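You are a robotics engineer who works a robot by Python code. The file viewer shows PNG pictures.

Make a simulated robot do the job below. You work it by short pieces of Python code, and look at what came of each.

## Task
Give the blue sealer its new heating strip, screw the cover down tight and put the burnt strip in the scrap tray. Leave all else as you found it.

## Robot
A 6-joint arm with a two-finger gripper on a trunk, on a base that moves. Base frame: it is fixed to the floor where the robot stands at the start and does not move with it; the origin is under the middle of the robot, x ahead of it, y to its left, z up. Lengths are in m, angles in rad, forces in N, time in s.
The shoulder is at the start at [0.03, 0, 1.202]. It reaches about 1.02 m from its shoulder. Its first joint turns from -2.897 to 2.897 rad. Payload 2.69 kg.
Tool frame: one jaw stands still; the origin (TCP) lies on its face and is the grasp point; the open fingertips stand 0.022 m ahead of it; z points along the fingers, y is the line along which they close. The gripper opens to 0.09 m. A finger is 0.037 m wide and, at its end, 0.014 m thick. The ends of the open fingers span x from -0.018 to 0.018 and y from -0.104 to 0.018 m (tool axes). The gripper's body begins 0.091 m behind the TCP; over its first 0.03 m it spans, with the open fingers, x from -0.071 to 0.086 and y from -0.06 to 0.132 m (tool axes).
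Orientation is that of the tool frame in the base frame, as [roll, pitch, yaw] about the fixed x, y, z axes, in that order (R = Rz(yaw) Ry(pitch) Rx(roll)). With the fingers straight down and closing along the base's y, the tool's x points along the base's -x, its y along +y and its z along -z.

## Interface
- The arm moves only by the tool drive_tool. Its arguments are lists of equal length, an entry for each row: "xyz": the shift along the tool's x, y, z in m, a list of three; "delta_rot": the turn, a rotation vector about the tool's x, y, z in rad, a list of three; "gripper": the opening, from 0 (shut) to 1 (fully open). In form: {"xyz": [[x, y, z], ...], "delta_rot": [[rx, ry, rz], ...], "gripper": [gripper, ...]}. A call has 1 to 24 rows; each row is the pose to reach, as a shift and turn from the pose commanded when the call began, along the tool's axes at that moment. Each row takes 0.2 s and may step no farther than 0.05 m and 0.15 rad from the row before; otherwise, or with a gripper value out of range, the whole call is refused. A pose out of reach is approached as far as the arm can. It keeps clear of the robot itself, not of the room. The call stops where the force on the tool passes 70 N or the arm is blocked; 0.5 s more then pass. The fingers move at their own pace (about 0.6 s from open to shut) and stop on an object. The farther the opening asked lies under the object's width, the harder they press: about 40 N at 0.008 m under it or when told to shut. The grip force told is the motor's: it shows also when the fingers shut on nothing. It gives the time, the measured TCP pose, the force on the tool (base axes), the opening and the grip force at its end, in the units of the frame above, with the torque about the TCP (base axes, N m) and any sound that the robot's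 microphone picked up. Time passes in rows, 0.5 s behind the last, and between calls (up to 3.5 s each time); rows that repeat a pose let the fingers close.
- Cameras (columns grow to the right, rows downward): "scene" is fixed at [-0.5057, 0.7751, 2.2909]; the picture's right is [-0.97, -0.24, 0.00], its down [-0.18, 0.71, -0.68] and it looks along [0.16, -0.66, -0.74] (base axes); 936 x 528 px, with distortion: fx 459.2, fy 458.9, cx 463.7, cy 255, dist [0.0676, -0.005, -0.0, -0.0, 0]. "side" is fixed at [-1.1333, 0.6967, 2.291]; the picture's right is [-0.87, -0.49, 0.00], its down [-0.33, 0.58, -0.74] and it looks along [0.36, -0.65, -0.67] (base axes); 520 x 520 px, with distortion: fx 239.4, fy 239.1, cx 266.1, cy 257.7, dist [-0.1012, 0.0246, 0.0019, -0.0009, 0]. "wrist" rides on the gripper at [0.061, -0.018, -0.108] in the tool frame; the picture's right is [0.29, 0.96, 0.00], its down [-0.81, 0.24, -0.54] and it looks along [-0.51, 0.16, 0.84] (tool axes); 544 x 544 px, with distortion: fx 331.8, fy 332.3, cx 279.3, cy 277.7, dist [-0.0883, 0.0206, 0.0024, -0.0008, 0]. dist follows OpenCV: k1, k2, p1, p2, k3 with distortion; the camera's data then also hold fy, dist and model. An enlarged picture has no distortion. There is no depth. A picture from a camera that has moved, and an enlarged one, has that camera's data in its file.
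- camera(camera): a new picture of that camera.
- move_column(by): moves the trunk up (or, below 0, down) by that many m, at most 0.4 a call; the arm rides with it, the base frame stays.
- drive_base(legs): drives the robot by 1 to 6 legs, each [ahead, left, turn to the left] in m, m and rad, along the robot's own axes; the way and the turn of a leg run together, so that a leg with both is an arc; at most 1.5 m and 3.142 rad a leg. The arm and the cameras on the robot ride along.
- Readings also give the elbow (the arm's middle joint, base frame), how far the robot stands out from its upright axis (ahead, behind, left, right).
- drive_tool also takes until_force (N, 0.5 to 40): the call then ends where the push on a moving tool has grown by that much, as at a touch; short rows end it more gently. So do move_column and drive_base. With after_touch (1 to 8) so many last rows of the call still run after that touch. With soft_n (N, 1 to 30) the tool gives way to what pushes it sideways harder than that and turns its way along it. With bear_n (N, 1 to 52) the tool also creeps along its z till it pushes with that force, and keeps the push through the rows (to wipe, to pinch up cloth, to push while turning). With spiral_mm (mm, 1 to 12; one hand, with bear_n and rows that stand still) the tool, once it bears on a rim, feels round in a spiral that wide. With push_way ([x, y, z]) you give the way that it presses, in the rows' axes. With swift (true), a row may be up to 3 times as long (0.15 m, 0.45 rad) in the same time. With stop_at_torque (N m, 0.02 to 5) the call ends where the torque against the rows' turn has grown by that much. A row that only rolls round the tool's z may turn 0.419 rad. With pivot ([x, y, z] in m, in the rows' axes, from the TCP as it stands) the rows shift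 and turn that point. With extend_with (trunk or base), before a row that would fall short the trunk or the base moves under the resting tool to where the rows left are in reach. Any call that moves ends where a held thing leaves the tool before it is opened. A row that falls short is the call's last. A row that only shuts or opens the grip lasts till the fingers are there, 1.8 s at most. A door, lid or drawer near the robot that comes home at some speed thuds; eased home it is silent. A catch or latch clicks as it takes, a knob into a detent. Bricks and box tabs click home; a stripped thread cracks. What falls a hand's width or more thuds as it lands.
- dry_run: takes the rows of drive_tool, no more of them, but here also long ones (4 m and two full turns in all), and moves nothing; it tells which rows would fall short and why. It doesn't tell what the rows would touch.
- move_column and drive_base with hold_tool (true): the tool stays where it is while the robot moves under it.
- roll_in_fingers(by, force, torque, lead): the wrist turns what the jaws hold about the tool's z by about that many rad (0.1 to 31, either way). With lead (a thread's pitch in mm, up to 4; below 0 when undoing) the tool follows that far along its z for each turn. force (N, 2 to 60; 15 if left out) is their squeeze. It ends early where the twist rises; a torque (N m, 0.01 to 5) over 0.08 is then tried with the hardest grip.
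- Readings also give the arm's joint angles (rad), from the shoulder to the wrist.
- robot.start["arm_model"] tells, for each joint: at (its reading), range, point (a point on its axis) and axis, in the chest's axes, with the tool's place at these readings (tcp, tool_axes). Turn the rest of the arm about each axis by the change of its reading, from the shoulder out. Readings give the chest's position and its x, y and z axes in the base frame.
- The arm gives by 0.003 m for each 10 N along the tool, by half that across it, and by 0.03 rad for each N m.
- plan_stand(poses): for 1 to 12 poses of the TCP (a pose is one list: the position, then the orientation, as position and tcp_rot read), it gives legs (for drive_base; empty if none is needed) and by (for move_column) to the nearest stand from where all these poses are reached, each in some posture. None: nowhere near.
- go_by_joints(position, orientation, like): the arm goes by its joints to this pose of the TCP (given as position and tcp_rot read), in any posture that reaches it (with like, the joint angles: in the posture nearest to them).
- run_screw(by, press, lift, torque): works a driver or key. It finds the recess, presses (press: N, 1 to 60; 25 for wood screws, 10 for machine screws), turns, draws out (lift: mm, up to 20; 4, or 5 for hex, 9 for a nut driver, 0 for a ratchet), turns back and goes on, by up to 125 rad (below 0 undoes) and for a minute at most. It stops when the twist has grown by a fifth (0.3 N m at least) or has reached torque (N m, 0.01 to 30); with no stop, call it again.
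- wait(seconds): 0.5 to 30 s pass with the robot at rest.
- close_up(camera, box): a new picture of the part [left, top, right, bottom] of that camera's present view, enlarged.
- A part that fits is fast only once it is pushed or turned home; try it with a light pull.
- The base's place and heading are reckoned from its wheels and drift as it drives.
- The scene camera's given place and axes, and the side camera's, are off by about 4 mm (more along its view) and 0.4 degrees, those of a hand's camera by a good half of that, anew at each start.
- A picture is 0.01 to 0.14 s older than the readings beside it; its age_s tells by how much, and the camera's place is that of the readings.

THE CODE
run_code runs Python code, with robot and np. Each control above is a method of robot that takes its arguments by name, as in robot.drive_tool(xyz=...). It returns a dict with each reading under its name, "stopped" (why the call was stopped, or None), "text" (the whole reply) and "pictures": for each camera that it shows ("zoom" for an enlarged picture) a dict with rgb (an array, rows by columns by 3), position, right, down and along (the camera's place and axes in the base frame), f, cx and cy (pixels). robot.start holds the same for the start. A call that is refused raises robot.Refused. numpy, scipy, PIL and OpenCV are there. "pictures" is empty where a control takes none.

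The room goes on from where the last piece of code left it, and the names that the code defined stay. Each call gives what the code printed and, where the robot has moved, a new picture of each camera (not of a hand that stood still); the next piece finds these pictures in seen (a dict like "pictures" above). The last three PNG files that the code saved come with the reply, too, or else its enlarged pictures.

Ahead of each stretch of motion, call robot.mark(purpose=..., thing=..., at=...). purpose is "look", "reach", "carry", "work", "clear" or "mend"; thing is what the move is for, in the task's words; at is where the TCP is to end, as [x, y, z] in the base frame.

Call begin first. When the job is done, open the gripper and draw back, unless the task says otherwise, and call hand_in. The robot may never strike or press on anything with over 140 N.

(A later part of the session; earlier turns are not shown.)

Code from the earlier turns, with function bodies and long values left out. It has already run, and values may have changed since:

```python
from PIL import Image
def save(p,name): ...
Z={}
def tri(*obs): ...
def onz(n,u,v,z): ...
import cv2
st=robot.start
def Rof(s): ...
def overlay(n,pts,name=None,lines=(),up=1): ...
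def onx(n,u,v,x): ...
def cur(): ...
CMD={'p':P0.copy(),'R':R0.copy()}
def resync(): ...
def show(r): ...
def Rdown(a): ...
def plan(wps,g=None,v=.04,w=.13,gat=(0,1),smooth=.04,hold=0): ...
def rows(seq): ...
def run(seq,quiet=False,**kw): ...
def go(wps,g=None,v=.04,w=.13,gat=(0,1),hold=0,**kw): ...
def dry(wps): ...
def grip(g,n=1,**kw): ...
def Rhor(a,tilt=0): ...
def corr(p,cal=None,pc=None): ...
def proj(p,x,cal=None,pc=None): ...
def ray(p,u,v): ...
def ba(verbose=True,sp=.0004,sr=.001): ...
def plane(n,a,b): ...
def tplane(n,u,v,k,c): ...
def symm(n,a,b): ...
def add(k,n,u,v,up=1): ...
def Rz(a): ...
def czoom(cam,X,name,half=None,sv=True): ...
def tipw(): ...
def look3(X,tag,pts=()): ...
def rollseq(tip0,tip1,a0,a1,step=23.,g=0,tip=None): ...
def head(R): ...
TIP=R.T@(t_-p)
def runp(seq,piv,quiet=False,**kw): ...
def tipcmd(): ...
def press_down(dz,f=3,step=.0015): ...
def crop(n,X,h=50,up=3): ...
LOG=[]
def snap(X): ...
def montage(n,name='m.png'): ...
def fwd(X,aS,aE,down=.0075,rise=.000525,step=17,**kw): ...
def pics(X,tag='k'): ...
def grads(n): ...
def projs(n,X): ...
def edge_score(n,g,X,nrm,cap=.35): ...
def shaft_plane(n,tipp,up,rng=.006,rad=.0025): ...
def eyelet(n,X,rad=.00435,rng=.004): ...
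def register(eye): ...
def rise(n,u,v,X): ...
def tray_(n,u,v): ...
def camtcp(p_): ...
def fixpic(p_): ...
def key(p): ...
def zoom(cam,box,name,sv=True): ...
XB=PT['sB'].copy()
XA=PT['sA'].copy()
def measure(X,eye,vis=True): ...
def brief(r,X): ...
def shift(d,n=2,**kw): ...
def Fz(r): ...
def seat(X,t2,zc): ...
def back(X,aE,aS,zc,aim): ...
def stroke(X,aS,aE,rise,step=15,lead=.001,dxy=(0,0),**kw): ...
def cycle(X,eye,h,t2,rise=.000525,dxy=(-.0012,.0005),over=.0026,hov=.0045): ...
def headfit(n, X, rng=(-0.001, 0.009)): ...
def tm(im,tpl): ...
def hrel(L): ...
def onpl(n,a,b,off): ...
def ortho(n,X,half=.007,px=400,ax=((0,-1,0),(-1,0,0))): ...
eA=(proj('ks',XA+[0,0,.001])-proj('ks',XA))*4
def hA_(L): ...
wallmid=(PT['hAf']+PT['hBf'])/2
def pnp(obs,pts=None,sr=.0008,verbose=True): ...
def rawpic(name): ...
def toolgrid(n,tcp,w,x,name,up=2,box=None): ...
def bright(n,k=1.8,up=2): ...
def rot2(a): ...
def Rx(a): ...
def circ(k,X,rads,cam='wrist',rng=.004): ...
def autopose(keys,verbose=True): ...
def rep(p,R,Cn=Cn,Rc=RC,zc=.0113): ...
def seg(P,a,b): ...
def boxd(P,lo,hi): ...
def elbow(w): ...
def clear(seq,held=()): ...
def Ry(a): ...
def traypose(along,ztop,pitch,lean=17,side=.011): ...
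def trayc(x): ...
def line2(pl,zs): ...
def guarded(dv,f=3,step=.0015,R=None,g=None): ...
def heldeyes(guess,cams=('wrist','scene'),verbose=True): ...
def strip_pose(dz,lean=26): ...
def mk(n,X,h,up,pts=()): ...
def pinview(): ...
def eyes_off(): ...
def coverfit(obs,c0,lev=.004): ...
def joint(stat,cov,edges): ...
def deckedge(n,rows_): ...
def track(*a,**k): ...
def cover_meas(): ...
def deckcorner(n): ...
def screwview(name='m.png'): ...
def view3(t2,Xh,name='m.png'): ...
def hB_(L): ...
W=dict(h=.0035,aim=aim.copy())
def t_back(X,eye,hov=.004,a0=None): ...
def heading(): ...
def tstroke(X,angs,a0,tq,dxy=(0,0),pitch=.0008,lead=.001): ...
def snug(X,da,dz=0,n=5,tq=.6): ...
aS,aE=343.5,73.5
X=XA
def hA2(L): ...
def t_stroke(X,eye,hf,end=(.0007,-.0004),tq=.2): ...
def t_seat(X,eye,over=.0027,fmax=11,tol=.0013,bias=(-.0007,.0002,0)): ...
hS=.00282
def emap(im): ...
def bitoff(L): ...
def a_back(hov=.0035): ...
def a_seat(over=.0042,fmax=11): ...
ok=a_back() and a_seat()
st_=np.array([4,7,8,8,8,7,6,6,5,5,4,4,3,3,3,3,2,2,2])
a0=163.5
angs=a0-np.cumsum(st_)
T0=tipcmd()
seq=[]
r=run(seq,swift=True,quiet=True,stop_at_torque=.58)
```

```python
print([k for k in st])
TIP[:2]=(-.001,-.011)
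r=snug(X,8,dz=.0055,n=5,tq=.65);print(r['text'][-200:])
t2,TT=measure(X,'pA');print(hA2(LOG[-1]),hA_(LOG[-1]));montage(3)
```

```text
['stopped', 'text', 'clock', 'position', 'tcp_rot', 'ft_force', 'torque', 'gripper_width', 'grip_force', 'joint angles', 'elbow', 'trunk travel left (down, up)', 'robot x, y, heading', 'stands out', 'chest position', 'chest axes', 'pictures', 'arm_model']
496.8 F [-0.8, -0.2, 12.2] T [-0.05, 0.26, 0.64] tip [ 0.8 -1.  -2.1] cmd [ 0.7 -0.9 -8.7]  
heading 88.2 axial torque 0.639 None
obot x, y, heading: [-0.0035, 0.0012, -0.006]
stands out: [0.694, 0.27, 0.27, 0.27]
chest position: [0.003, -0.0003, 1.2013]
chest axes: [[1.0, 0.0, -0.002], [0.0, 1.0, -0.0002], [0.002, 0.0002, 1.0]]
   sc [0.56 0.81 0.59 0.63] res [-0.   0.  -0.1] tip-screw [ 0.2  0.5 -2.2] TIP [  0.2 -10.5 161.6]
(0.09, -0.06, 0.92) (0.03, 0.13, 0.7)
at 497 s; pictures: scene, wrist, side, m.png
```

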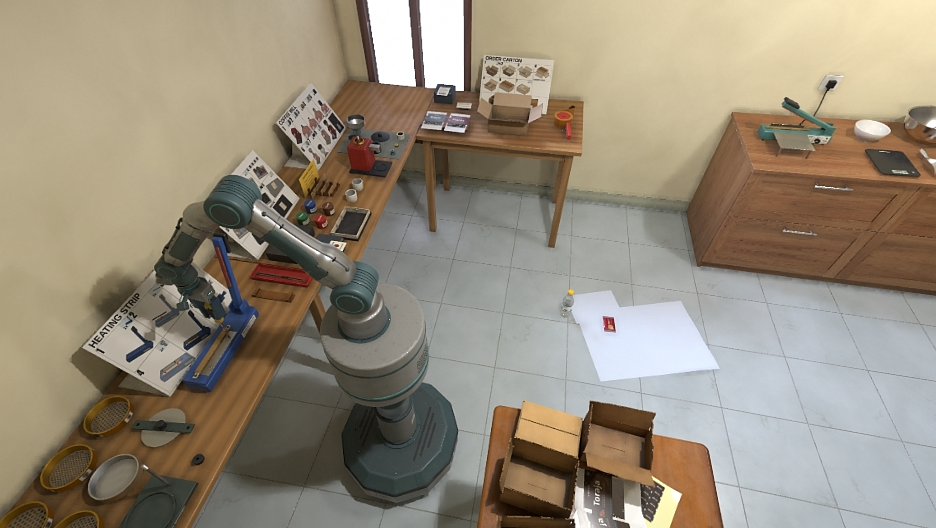

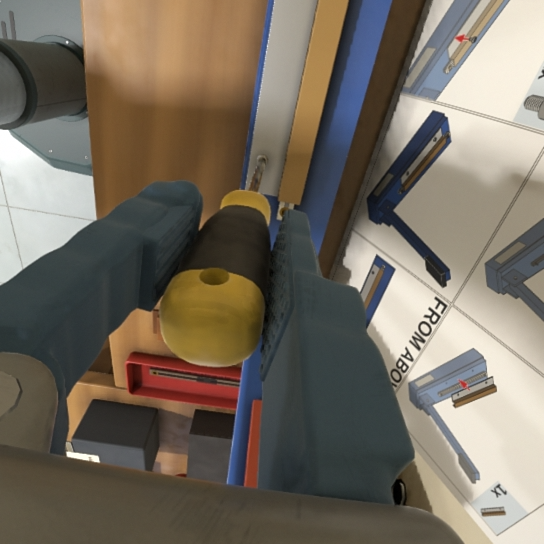

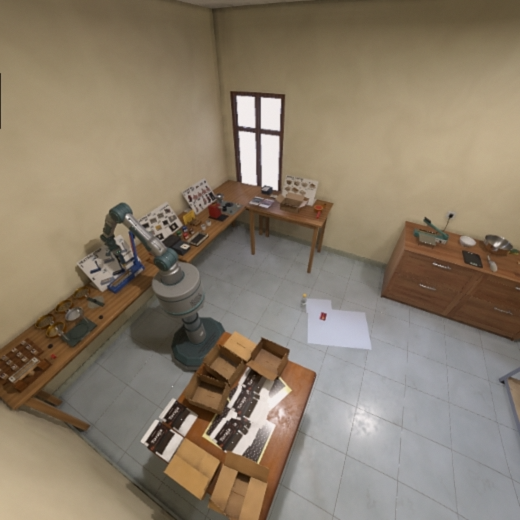

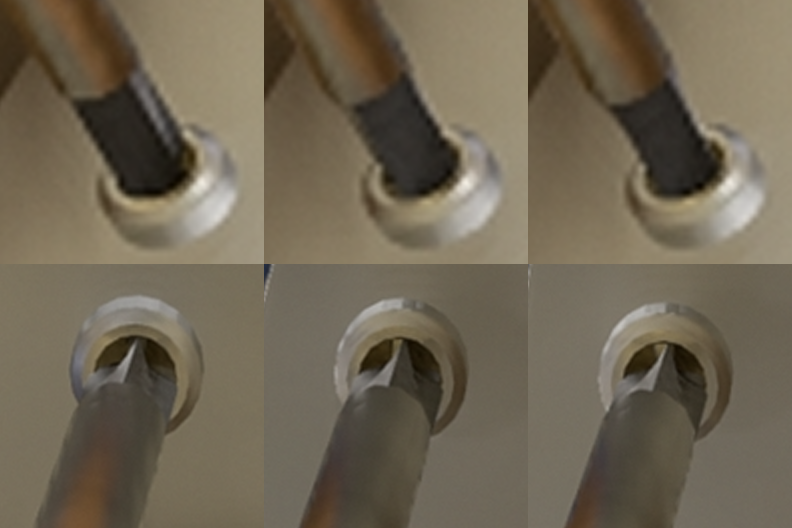

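```python
def subshift(n0,n1,Xc,box,h=33,up=4):
    a=crop(n0,Xc,h,up).astype(np.float32).mean(2);b=crop(n1,Xc,h,up).astype(np.float32).mean(2)
    f=lambda g:cv2.GaussianBlur(np.log(g+10),(0,0),2)-cv2.GaussianBlur(np.log(g+10),(0,0),9)
    a,b=f(a),f(b);x0,y0,x1,y1=box
    c=cv2.matchTemplate(b[y0-8:y1+8,x0-8:x1+8],a[y0:y1,x0:x1],cv2.TM_CCOEFF_NORMED);_,m,_,(i,j)=cv2.minMaxLoc(c)
    if not(0<i<16 and 0<j<16): return None
    sx=.5*(c[j,i-1]-c[j,i+1])/(c[j,i-1]-2*c[j,i]+c[j,i+1]);sy=.5*(c[j-1,i]-c[j+1,i])/(c[j-1,i]-2*c[j,i]+c[j+1,i])
    d=np.array([i-8+sx,j-8+sy]);return d.round(2),round(float(d@eA/(eA@eA)),3),round(m,2)
czoom('scene',XB,'cb3',sv=False)
for n0 in ('s1','t1sc'):
    print(n0,'B',subshift(n0,'cb2',XB,(70,135,215,200)),subshift(n0,'cb3',XB,(70,135,215,200)))
print('A',subshift('s1','ks',XA,(75,150,215,205)),subshift('s2','ks',XA,(75,150,215,205)))
Image.fromarray(np.hstack([crop('s1',XB,33,4),crop('cb3',XB,33,4),crop('s1',XA,33,4),crop('ks',XA,33,4)])).save('m.png')
```

```text
s1 B (array([-2.11, -5.39], dtype=float32), 0.643, 0.2) (array([-1.98, -5.68], dtype=float32), 0.662, 0.21)
t1sc B (array([-0.15, -0.38], dtype=float32), 0.045, 0.9) (array([-0.31, -0.39], dtype=float32), 0.057, 0.9)
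A None None
at 497 s; pictures: m.png
```

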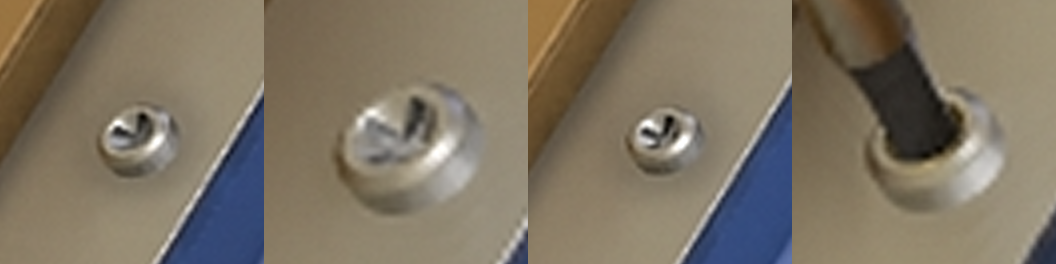

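```python
def subo(n0,n1,Xc):
    f=lambda n:(lambda g:cv2.GaussianBlur(np.log(g+10),(0,0),9)-cv2.GaussianBlur(np.log(g+10),(0,0),25))(ortho(n,Xc+[-.002,.001,0],half=.01,px=500).astype(np.float32).mean(2))
    a,b=f(n0),f(n1);x0,y0,x1,y1=130,270,350,350;k=14
    c=cv2.matchTemplate(b[y0-k:y1+k,x0-k:x1+k],a[y0:y1,x0:x1],cv2.TM_CCOEFF_NORMED);_,m,_,(i,j)=cv2.minMaxLoc(c)
    sx=.5*(c[j,i-1]-c[j,i+1])/(c[j,i-1]-2*c[j,i]+c[j,i+1]);sy=.5*(c[j-1,i]-c[j+1,i])/(c[j-1,i]-2*c[j,i]+c[j+1,i])
    d=np.array([i-k+sx,j-k+sy])/25;v=Xc-corr(n1)[0];e=np.array([-v[1],-v[0]])/-v[2]
    return d.round(3),round(float(d@e/(e@e)),3),round(m,2)
for n0 in ('s1','s2','t1sc'): print(n0,'B',subo(n0,'cb2',XB),subo(n0,'cb3',XB))
for n0 in ('s1','s2'): print(n0,'A',subo(n0,'ks',XA))
```

```text
s1 B (array([-0.098,  0.039], dtype=float32), -0.098, 0.95) (array([-0.094,  0.041], dtype=float32), -0.098, 0.94)
s2 B (array([-0.123,  0.206], dtype=float32), -0.289, 0.96) (array([-0.126,  0.208], dtype=float32), -0.292, 0.96)
t1sc B (array([-0.026, -0.04 ], dtype=float32), 0.027, 0.97) (array([-0.027, -0.038], dtype=float32), 0.024, 0.98)
s1 A (array([0.203, 0.063], dtype=float32), 0.068, 0.91)
s2 A (array([0.372, 0.242], dtype=float32), 0.004, 0.86)
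at 497 s; pictures: none, as the robot has not moved
```

```python
X=XB;aS=344.5;TIP[:2]=(-.0005,-.0108)
T0=tipcmd();T1=np.r_[T0[:2],XA[2]+.008];T2=XB+[0,-.0007,.0045]
robot.mark(purpose='carry',thing='screwdriver',at=(T2-Rdown(aS)@TIP).round(4).tolist())
R1=CMD['R']@Rz(-2.5)
seq=[(T0+[0,0,.003]-R1@TIP,R1,0),(T0+[0,0,.010]-R1@TIP,R1,0),(T1-Rdown(90)@TIP,Rdown(90),0)]
rs=rollseq(T1,T2,90,aS,step=20);n=len(rs)
rs=[(p+[0,0,.010*np.sin(np.pi*(i+1)/n)],R,g) for i,(p,R,g) in enumerate(rs)]
seq+=rs
r=run(seq,swift=True,quiet=True);brief(r,X)
t2,TT=measure(XB,'pB');print(bitoff(LOG[-1]));view3(t2,XB)
czoom('scene',XA,'ca3',sv=False);czoom('wrist',XA,'wa3',sv=False);print(subo('s1','ca3',XA))
Image.fromarray(np.hstack([ortho('t1a',XA),ortho('wa3',XA),ortho('s1',XA),ortho('ca3',XA)])).save('o.png')
```

```text
500.8 F [-0.3, -0.2, -1.6] T [-0.01, -0.02, -0.01] tip [1.5 0.5 5.6] cmd [ 0.  -0.7  4.5]  
   sc [0.98 0.87 0.75 0.75] res [0.  0.1 0. ] tip-screw [2.1 0.7 5.1] TIP [  0.3 -10.9 161.6]
(array([1.64, 1.13, 3.7 ]), 0.82, 0.78, 5.2)
(array([0.164, 0.016], dtype=float32), 0.088, 0.81)
at 501 s; pictures: scene, wrist, side, m.png, o.png
```

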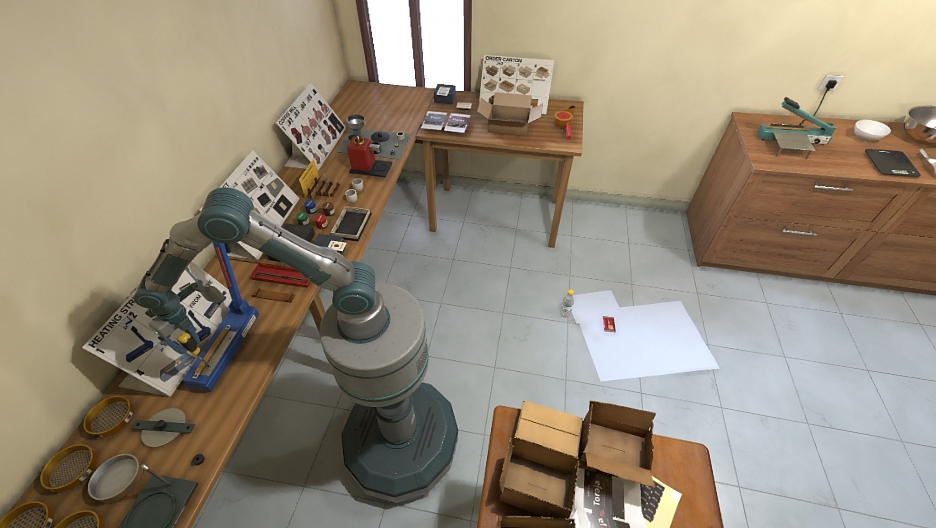

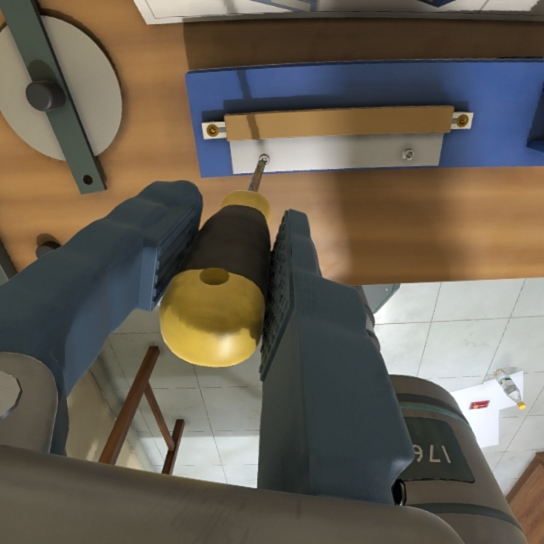

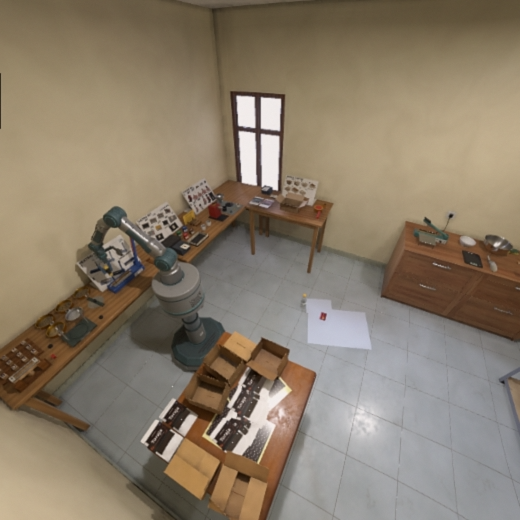

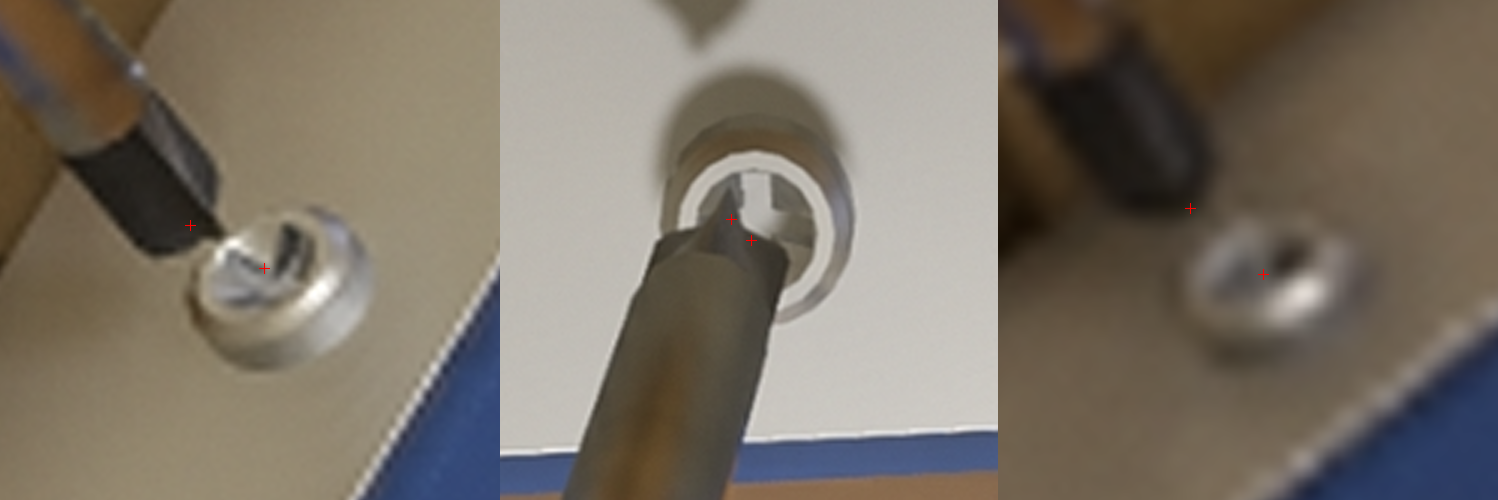

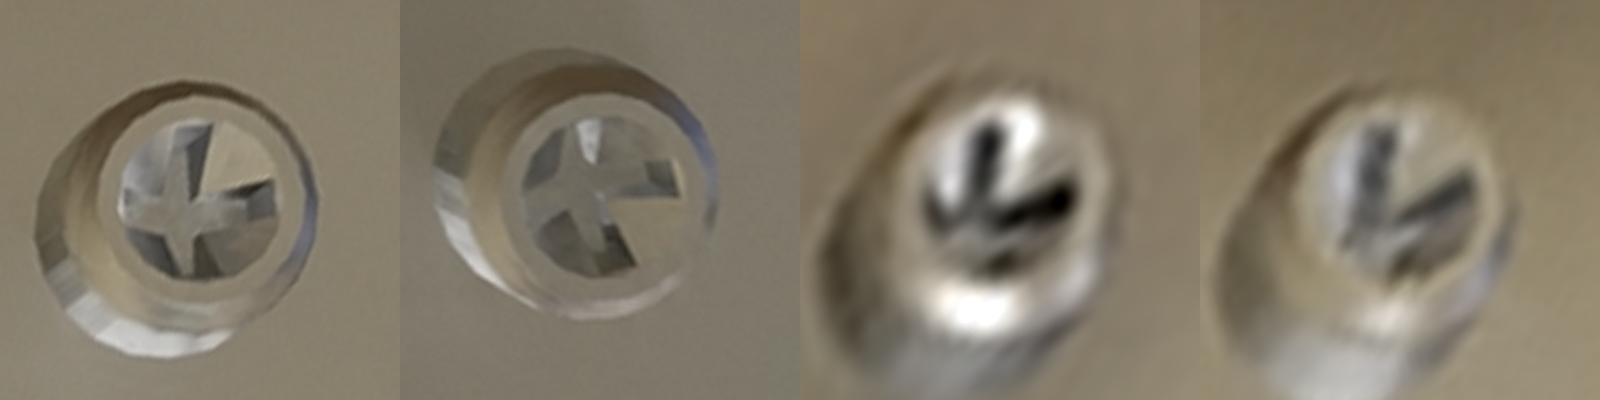

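```python
robot.mark(purpose='work',thing='cover screw (outer)',at=(XB-[0,0,.002]-Rdown(aS-18)@TIP).round(4).tolist())
r=seat(X,X+np.array([.0015,.0008,0]),-.0043)
t2,TT=measure(XB,'pB');print(bitoff(LOG[-1]));view3(t2,XB)
```

```text
502.3 F [0.67, -0.15, 0.85] T [-0.02, -0.1, -0.03] tip [ 1.6  0.1 -3.3] cmd [-1.5 -1.5 -4.3]  
   sc [0.98 0.86 0.76 0.72] res [-0.  -0.  -0.1] tip-screw [-0.2 -0.  -2.5] TIP [ -0.4 -10.9 161.6]
(array([ 0.29,  0.03, -3.2 ]), 0.84, 0.87, 2.0)
at 502 s; pictures: scene, wrist, side, m.png
```

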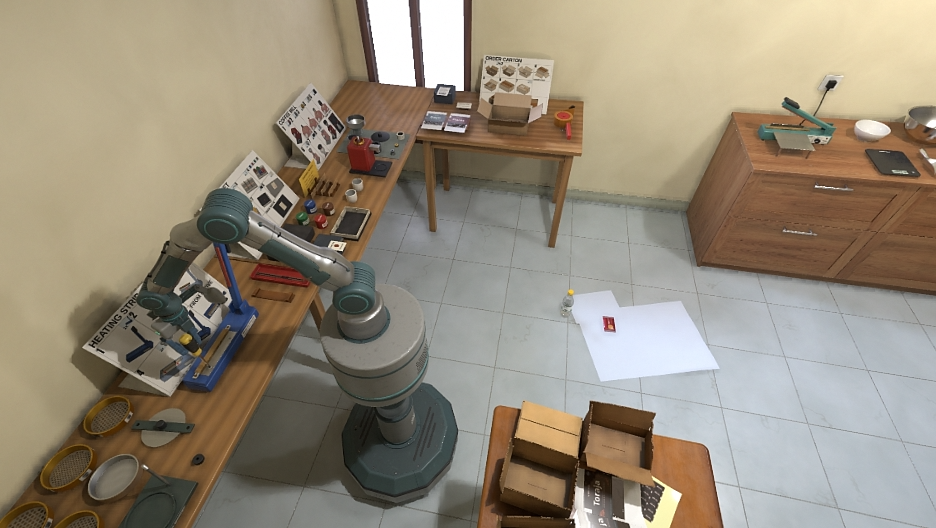

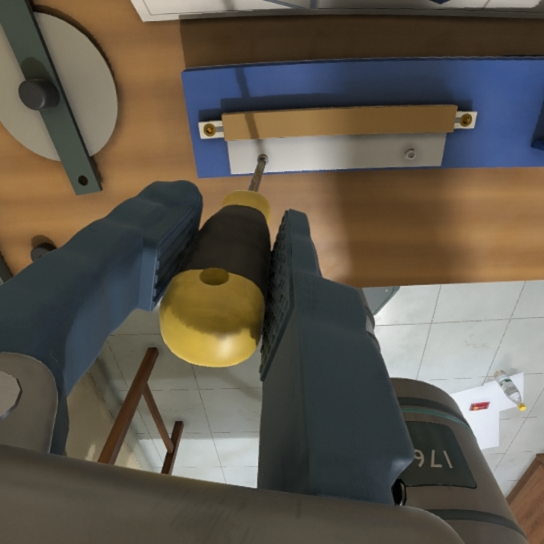

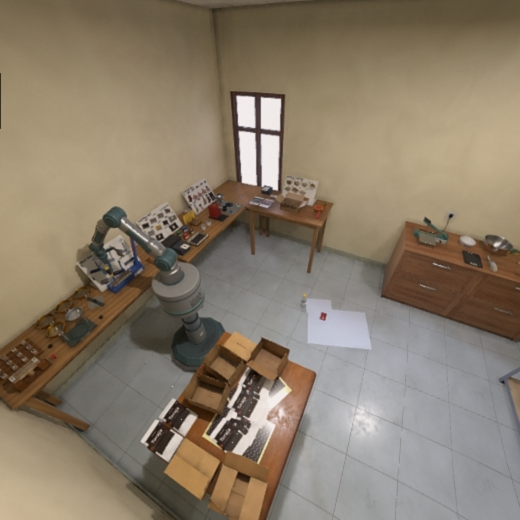

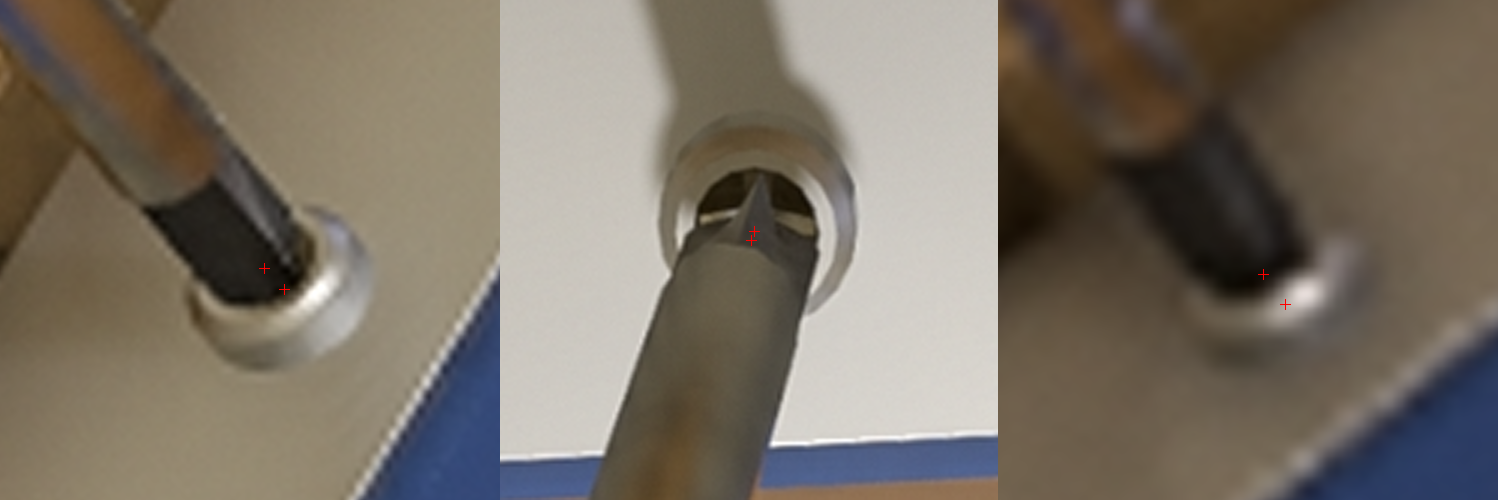

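```python
r=snug(X,17,dz=.0043,n=9,tq=.62);print(r['text'][-200:])
t2,TT=measure(X,'pB');print(hB_(LOG[-1]));montage(2)
```

```text
506.6 F [-0.9, -0.6, 14.9] T [0.14, 0.03, 0.09] tip [ 0.3  0.3 -2.2] cmd [-1.5 -1.5 -8.6]  
heading 327.5 axial torque 0.084 None
ot x, y, heading: [-0.0035, 0.0012, -0.006]
stands out: [0.608, 0.27, 0.27, 0.27]
chest position: [0.0019, 0.0017, 1.2019]
chest axes: [[1.0, 0.0, -0.0019], [0.0, 1.0, -0.0006], [0.0019, 0.0006, 1.0]]
   sc [0.99 0.81 0.76 0.73] res [-0.  -0.1 -0.2] tip-screw [ 0.6 -0.3 -2.2] TIP [  1.1 -10.7 161.6]
(0.15, -0.12, 0.82)
at 507 s; pictures: scene, wrist, side, m.png
```

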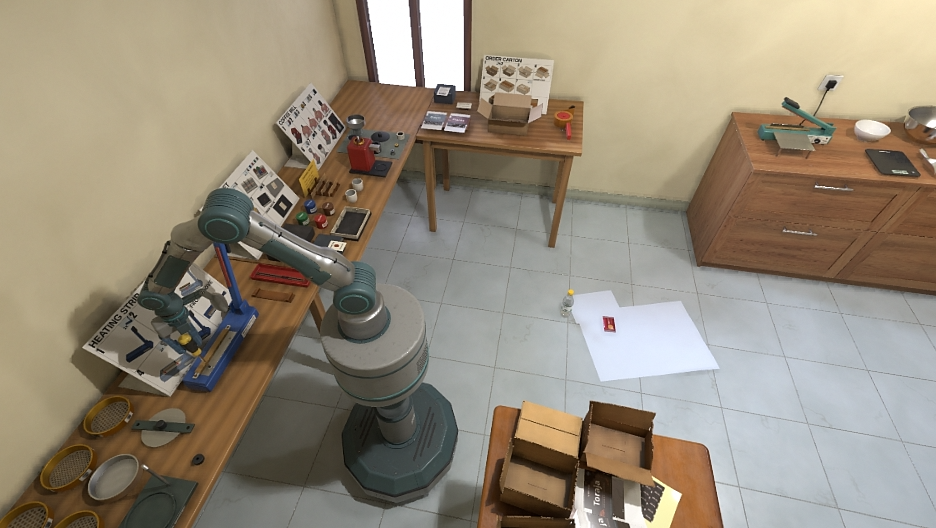

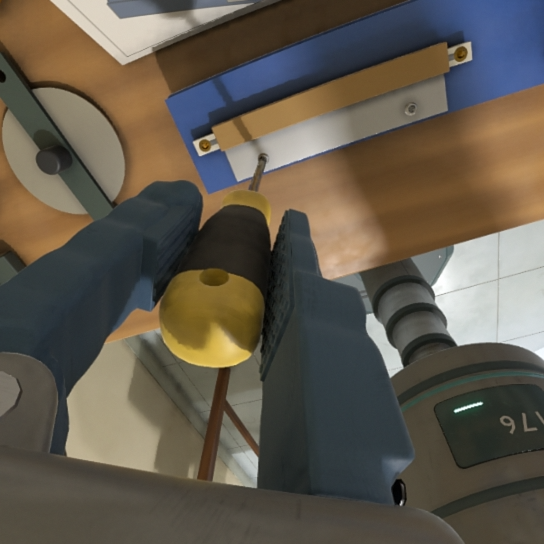

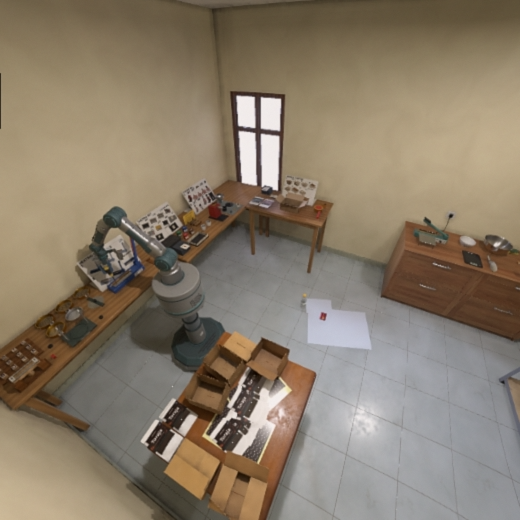

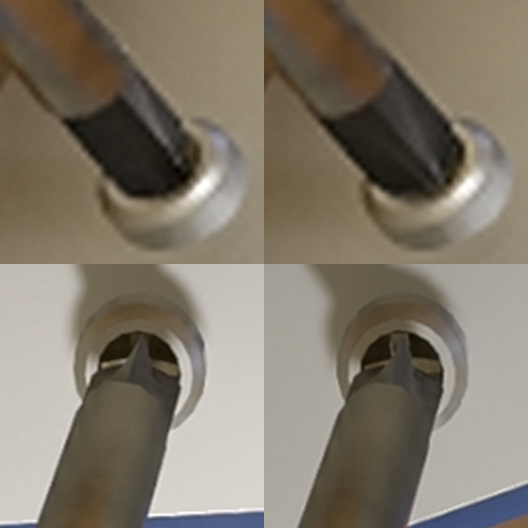

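```python
print(r['text']);print(list(r))
czoom('wrist',XB,'wb4',half=30,sv=False)
czoom('side',wallmid,'cd',sv=False);czoom('scene',(XA+XB)/2,'cm',half=45,sv=False)
Image.fromarray(Z['wb4']['rgb']).save('a.png');Image.fromarray(Z['cd']['rgb']).save('b.png');Image.fromarray(Z['cm']['rgb']).save('c.png')
print(subo('t1sc','ks',XB),subshift('t1sc','ks',XB,(70,160,215,215)),subshift('cb3','ks',XB,(70,160,215,215)))
```

```text
clock: 506.6
position: [0.5258, 0.1897, 1.0239]
tcp_rot: [-3.13, -0.001, -0.568]
ft_force: [-0.9, -0.6, 14.9]
torque: [0.14, 0.03, 0.09]
gripper_width: 0.0317
grip_force: 39.8
joint angles: [-0.365, 0.569, 0.0, 1.862, 0.007, 0.698, -2.217]
elbow: [0.2631, 0.0899, 1.5231]
joints allow a turn about the tool's z of: [5.236, -0.698]
trunk travel left (down, up): [-0.27, 0.27]
robot x, y, heading: [-0.0035, 0.0012, -0.006]
stands out: [0.608, 0.27, 0.27, 0.27]
chest position: [0.0019, 0.0017, 1.2019]
chest axes: [[1.0, 0.0, -0.0019], [0.0, 1.0, -0.0006], [0.0019, 0.0006, 1.0]]
['stopped', 'text', 'clock', 'position', 'tcp_rot', 'ft_force', 'torque', 'gripper_width', 'grip_force', 'joint angles', 'elbow', "joints allow a turn about the tool's z of", 'trunk travel left (down, up)', 'robot x, y, heading', 'stands out', 'chest position', 'chest axes', 'pictures']
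(array([-0.066, -0.144], dtype=float32), 0.113, 0.96) (array([-0.8 , -0.07], dtype=float32), 0.058, 0.84) (array([-0.75, -0.67], dtype=float32), 0.111, 0.86)
at 507 s; pictures: a.png, b.png, c.png
```

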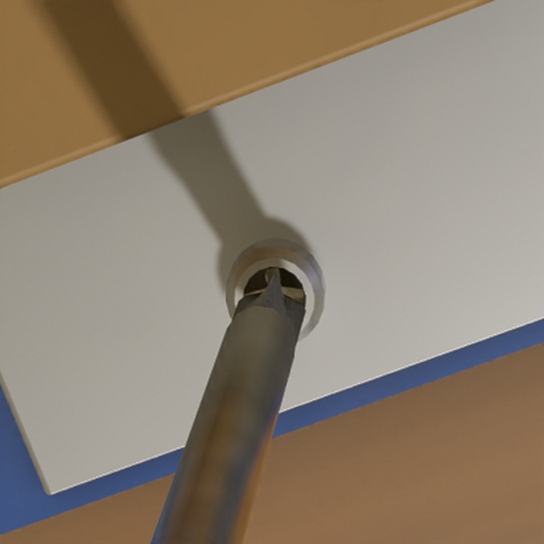

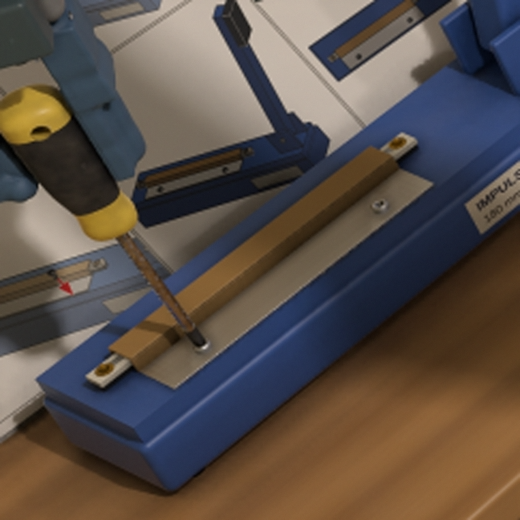

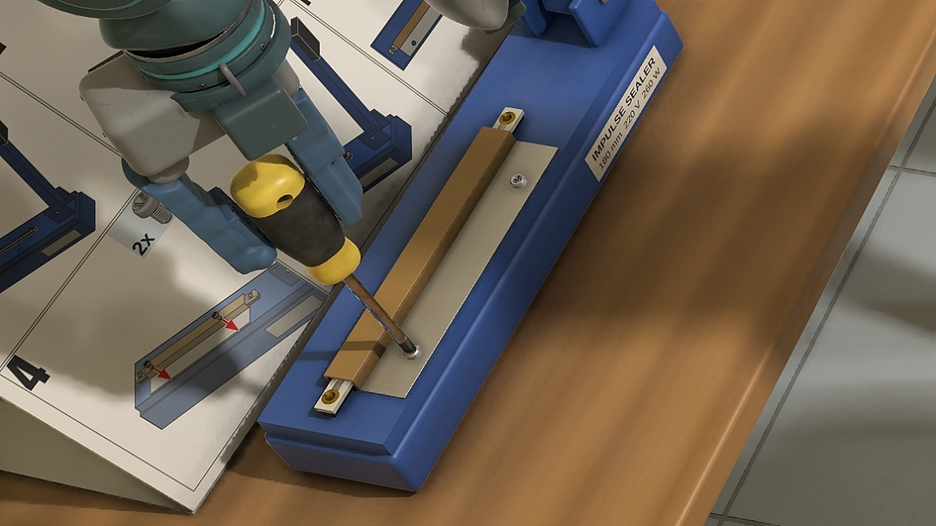

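```python
TIP[:2]=(0,-.0108)
r=snug(X,15,n=6,tq=.52)
t2,TT=measure(X,'pB');print(hB_(LOG[-1]),subo('t1sc','ks',XB));montage(3)
```

```text
508.0 F [-0.4, -0.9, 12.6] T [0.08, 0.03, -0.02] tip [ 1.3 -1.5 -1.6] cmd [-1.1 -1.8 -8.6]  
heading 312.6 axial torque -0.015 None
   sc [0.99 0.86 0.77 0.68] res [ 0.   0.  -0.2] tip-screw [-0.2  0.1 -1.1] TIP [ -0.1 -10.5 161.6]
(0.15, -0.12, 0.82) (array([-0.042, -0.154], dtype=float32), 0.138, 0.96)
at 508 s; pictures: scene, wrist, side, m.png
```

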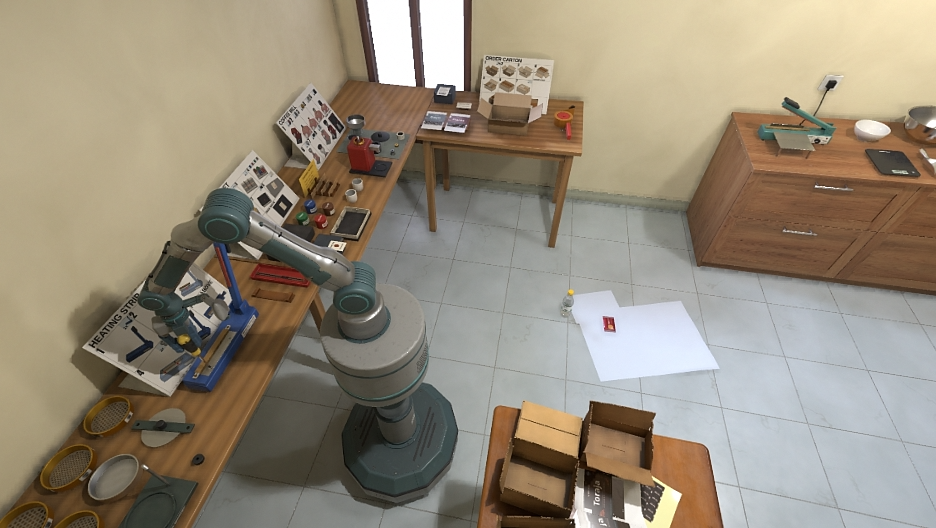

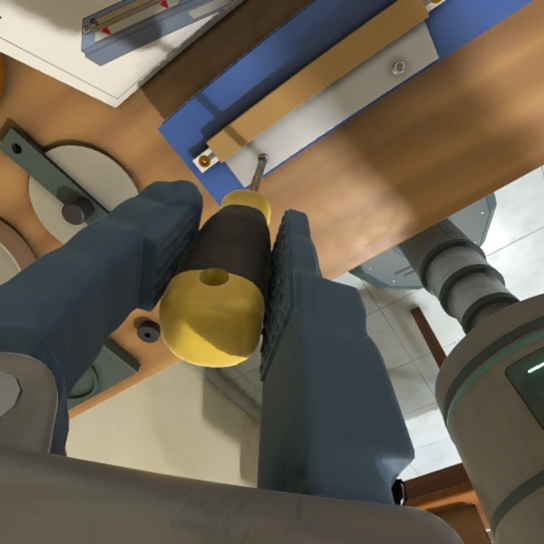

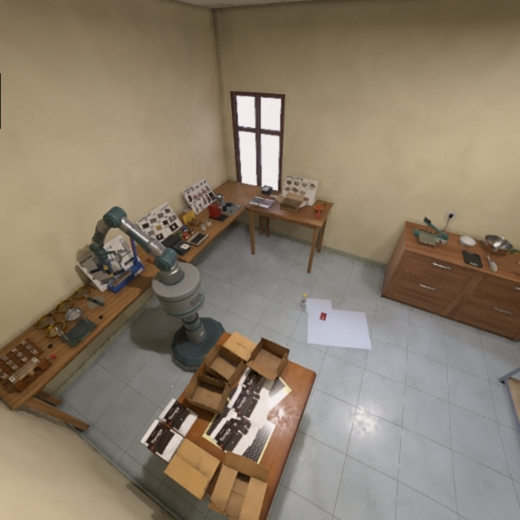

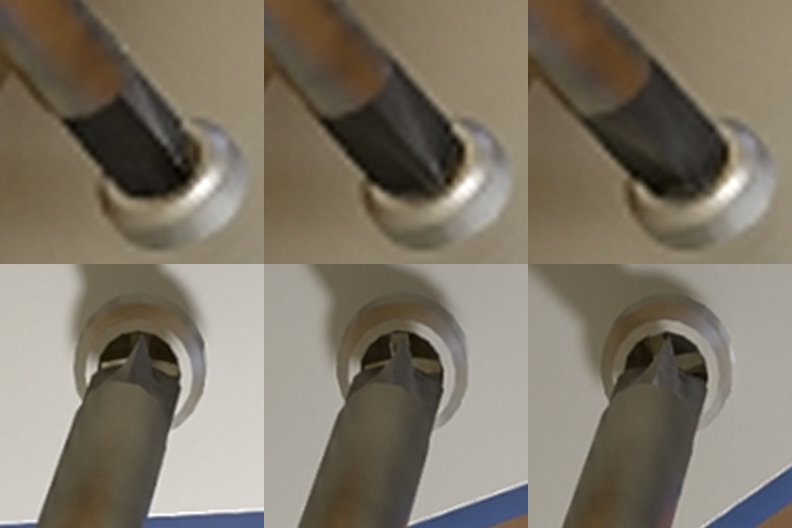

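```python
def boost(im): return np.clip(255*(im/255.)**.6,0,255).astype(np.uint8)
czoom('wrist',XB,'wb5',half=30,sv=False);czoom('wrist',XB,'wb6',half=12,sv=False)
Image.fromarray(np.hstack([boost(ortho(n,XB,half=.0055,px=500)) for n in ('wb2','wb4','wb6')])).save('a.png')
Image.fromarray(np.hstack([cv2.resize(boost(L[264+20:264+180,56:216]),None,fx=3,fy=3,interpolation=cv2.INTER_CUBIC) for L in LOG[-3:]])).save('b.png')
```

```text
at 508 s; pictures: a.png, b.png
```

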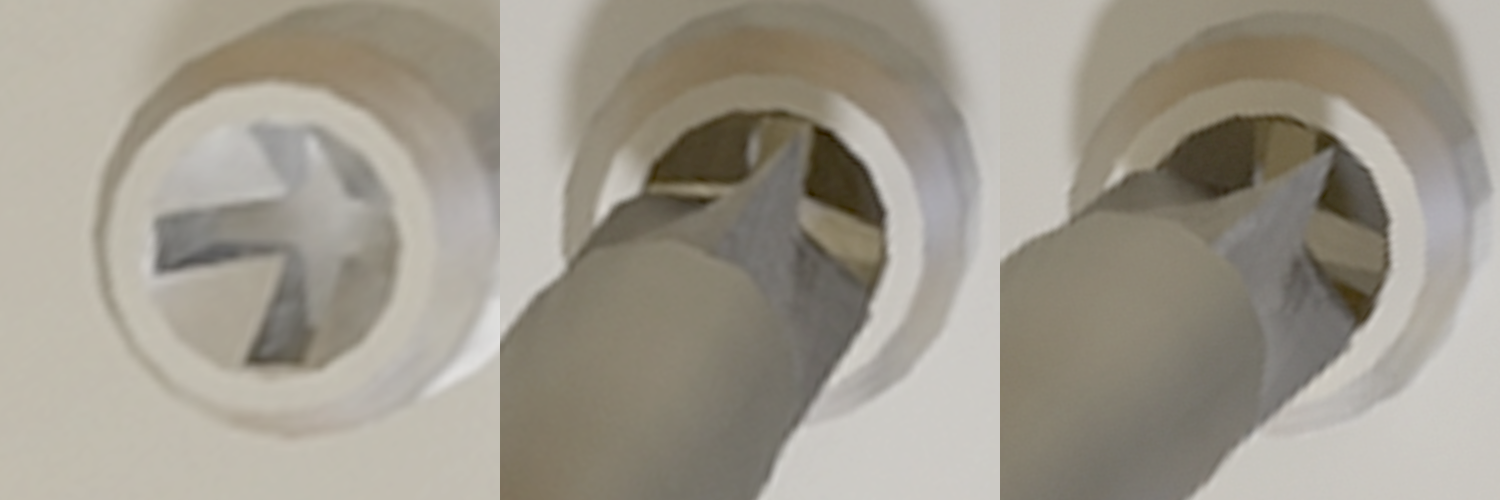

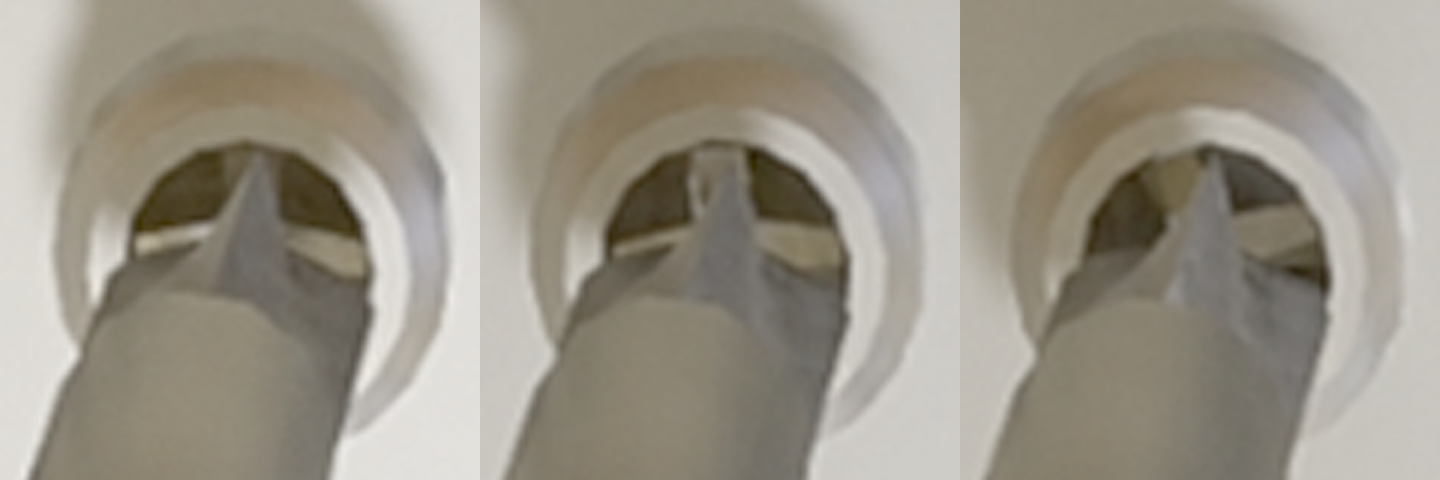

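```python
pl=np.array([.3515,.3586,.8295]);Rl=Rhor(-37,4.8)
robot.mark(purpose='carry',thing='screwdriver',at=[.3515,.3586,.8205])
p0,R0_=CMD['p'].copy(),CMD['R'].copy()
wps=[(p0+[0,0,.012],R0_),(p0+[0,0,.03],R0_),((.47,.25,1.06),Rhor(-43,72)),((.375,.335,.975),Rhor(-38,32)),(pl+[0,0,.04],Rhor(-37,7)),(pl,Rl)]
pre=[(p0+[0,0,.007],R0_,0),(p0+[0,0,.018],R0_,0)]
CMD['p']=pre[-1][0].copy();seq=plan([(p0+[-.002,.002,.036],R0_)]+wps[2:]);CMD['p']=p0
seq=pre+seq[:-1]+[(seq[-2][0]*.35+seq[-1][0]*.65,Rhor(-37,5.2),0),seq[-1]]
print(np.array([p+R@TIP for p,R,g in seq]).round(3));clear(seq[2:],[(TIP,.003)])
r=run(seq)
screwview()
czoom('scene',XA,'ca4',sv=False);czoom('scene',XB,'cb4',sv=False);print(subo('t1sc','cb4',XB),subo('ca3','ca4',XA))
```

```text
[[0.531 0.199 0.863]
 [0.531 0.199 0.874]
 [0.526 0.204 0.89 ]
 [0.523 0.209 0.896]
 [0.517 0.218 0.901]
 [0.513 0.225 0.901]
 [0.51  0.23  0.896]
 [0.507 0.235 0.891]
 [0.503 0.242 0.889]
 [0.497 0.249 0.888]
 [0.492 0.257 0.887]
 [0.491 0.261 0.877]
 [0.49  0.264 0.866]
 [0.489 0.267 0.854]
 [0.487 0.27  0.835]
 [0.487 0.27  0.823]
 [0.487 0.27  0.816]]
{'lever': (0.215, 0, 12), 'hinge': (0.226, 0, 17), 'sealer': (0.018, 10, 17), 'grey': (0.537, 0, 4), 'black': (0.536, 0, 4), 'cover': (0.391, 0, 17), 'card': (0.134, 14, 17), 'card2': (0.942, 0, 10)}
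t 511.8 pos [0.3533 0.3611 0.8281] rot [-3.076 -1.484 -0.715] F [0.1, -0.4, -0.5] T [0.03, 0.02, -0.02] w 0.0317 gf 39.8 q [-1.312  1.45   0.     1.496 -1.171  1.56  -0.171] stopped None
   joints allow a turn about the tool's z of : [3.142, -2.793]
  err [ 0.0018  0.0025 -0.0014] [ 0.0062 -0.0012 -0.0039]
(array([ 0.016, -0.056], dtype=float32), 0.069, 0.98) (array([-0.243,  0.11 ], dtype=float32), -0.257, 0.87)
at 512 s; pictures: scene, wrist, side, m.png
```

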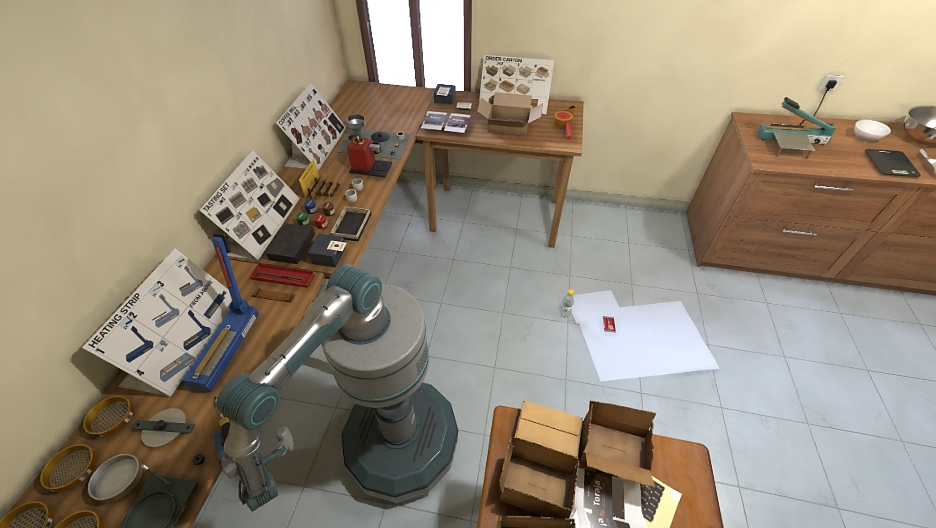

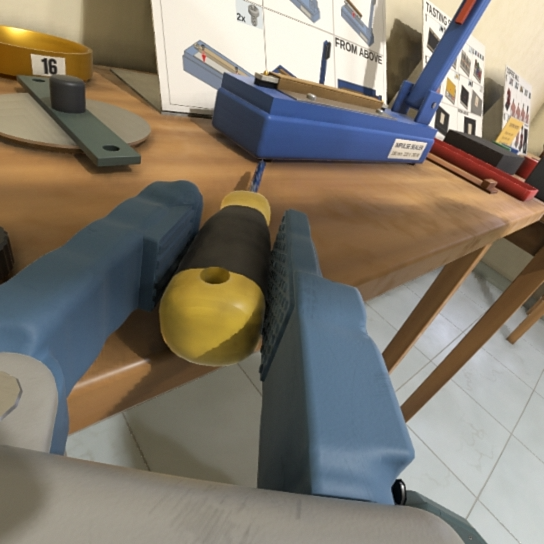

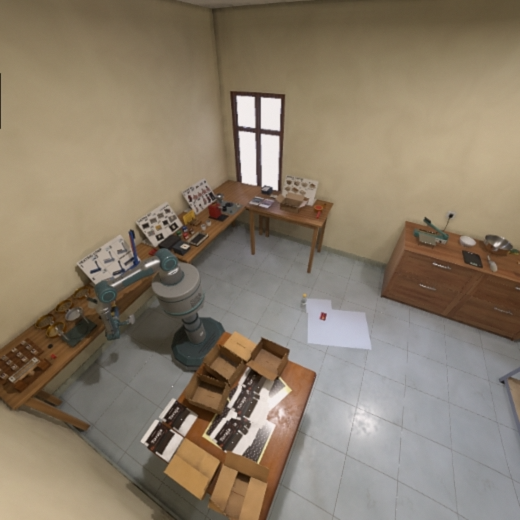

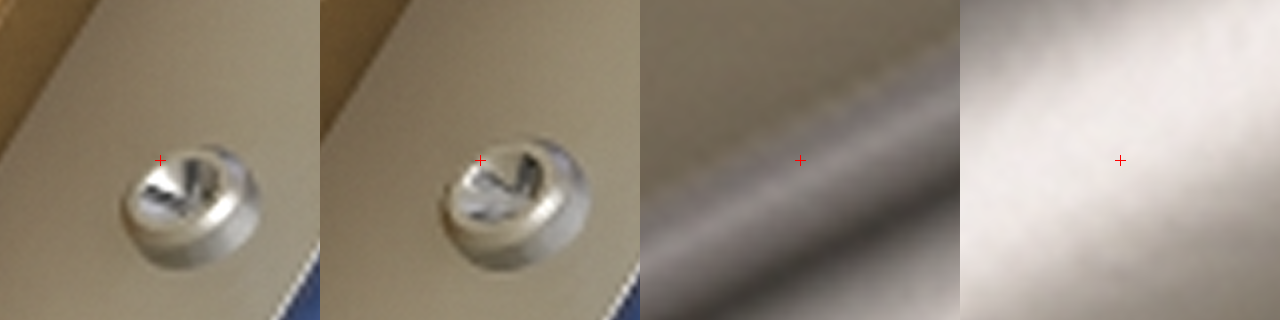

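```python
czoom('wrist',XA,'fa',half=22,sv=False);czoom('wrist',XB,'fb',half=22,sv=False);czoom('wrist',(XA+XB)/2+[.02,.02,0],'fc',half=80,sv=False)
Image.fromarray(np.hstack([Z[n]['rgb'] for n in ('fb','fa','fc')])).save('a.png')
print(subo('s1','ca4',XA),subo('s1','cb4',XB))
```

```text
(array([-0.049,  0.149], dtype=float32), -0.173, 0.96) (array([0.01 , 0.022], dtype=float32), -0.017, 0.93)
at 512 s; pictures: a.png
```

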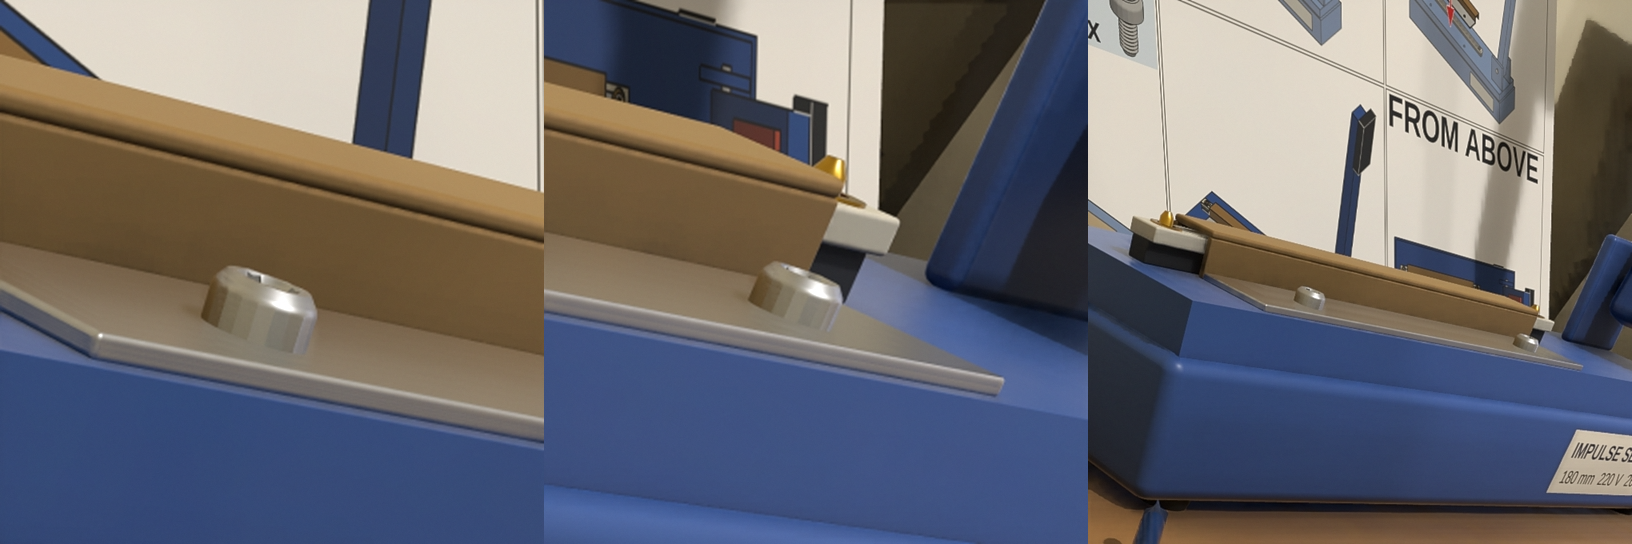

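```python
r=guarded([0,-.001,-.013],f=3,step=.002)
if r['stopped'] and .817<r['position'][2]<.8235:
    p,R=cur();DRV2=(p.copy(),R.copy())
    robot.mark(purpose='reach',thing='screwdriver',at=(p+.016*R[:,2]+[0,0,.003]).round(4).tolist())
    p0,Rc=CMD['p'].copy(),CMD['R'].copy()
    r=run([(p0,Rc,.49),(p0+.003*Rc[:,1]+[0,0,.003],Rc,.49),(p0+.0045*Rc[:,1]+[0,0,.009],Rc,.49)])
    pts=[p+R@np.array(q) for q in [(-.003,-.0165,0),(-.002,-.014,.068),(0,-.0106,.1616)]]
    czoom('wrist',pts[1],'drw',half=130,sv=False);overlay('drw',pts);print(pts)
```

```text
513.6 [0.354, 0.3605, 0.8222] F [0.3, 0.9, -0.8] T [0.0, 0.06, 0.0] w 0.0317 stopped in row 7: the force on the tool  {}
t 514.8 pos [0.3504 0.3561 0.8306] rot [-3.093 -1.486 -0.7  ] F [-0.1, -0.2, 0.2] T [-0.01, -0.02, 0.02] w 0.0436 gf 0.1 q [-1.314  1.443  0.     1.517 -1.169  1.555 -0.159] stopped None
   joints allow a turn about the tool's z of : [3.142, -2.793]
  err [ 0.0016  0.0021 -0.002 ] [ 0.0038 -0.0018 -0.0058]
[array([0.3638, 0.3738, 0.8193]), array([0.4163, 0.3307, 0.8144]), array([0.4886, 0.2715, 0.8083])]
at 515 s; pictures: scene, wrist, side, drw_o.png
```

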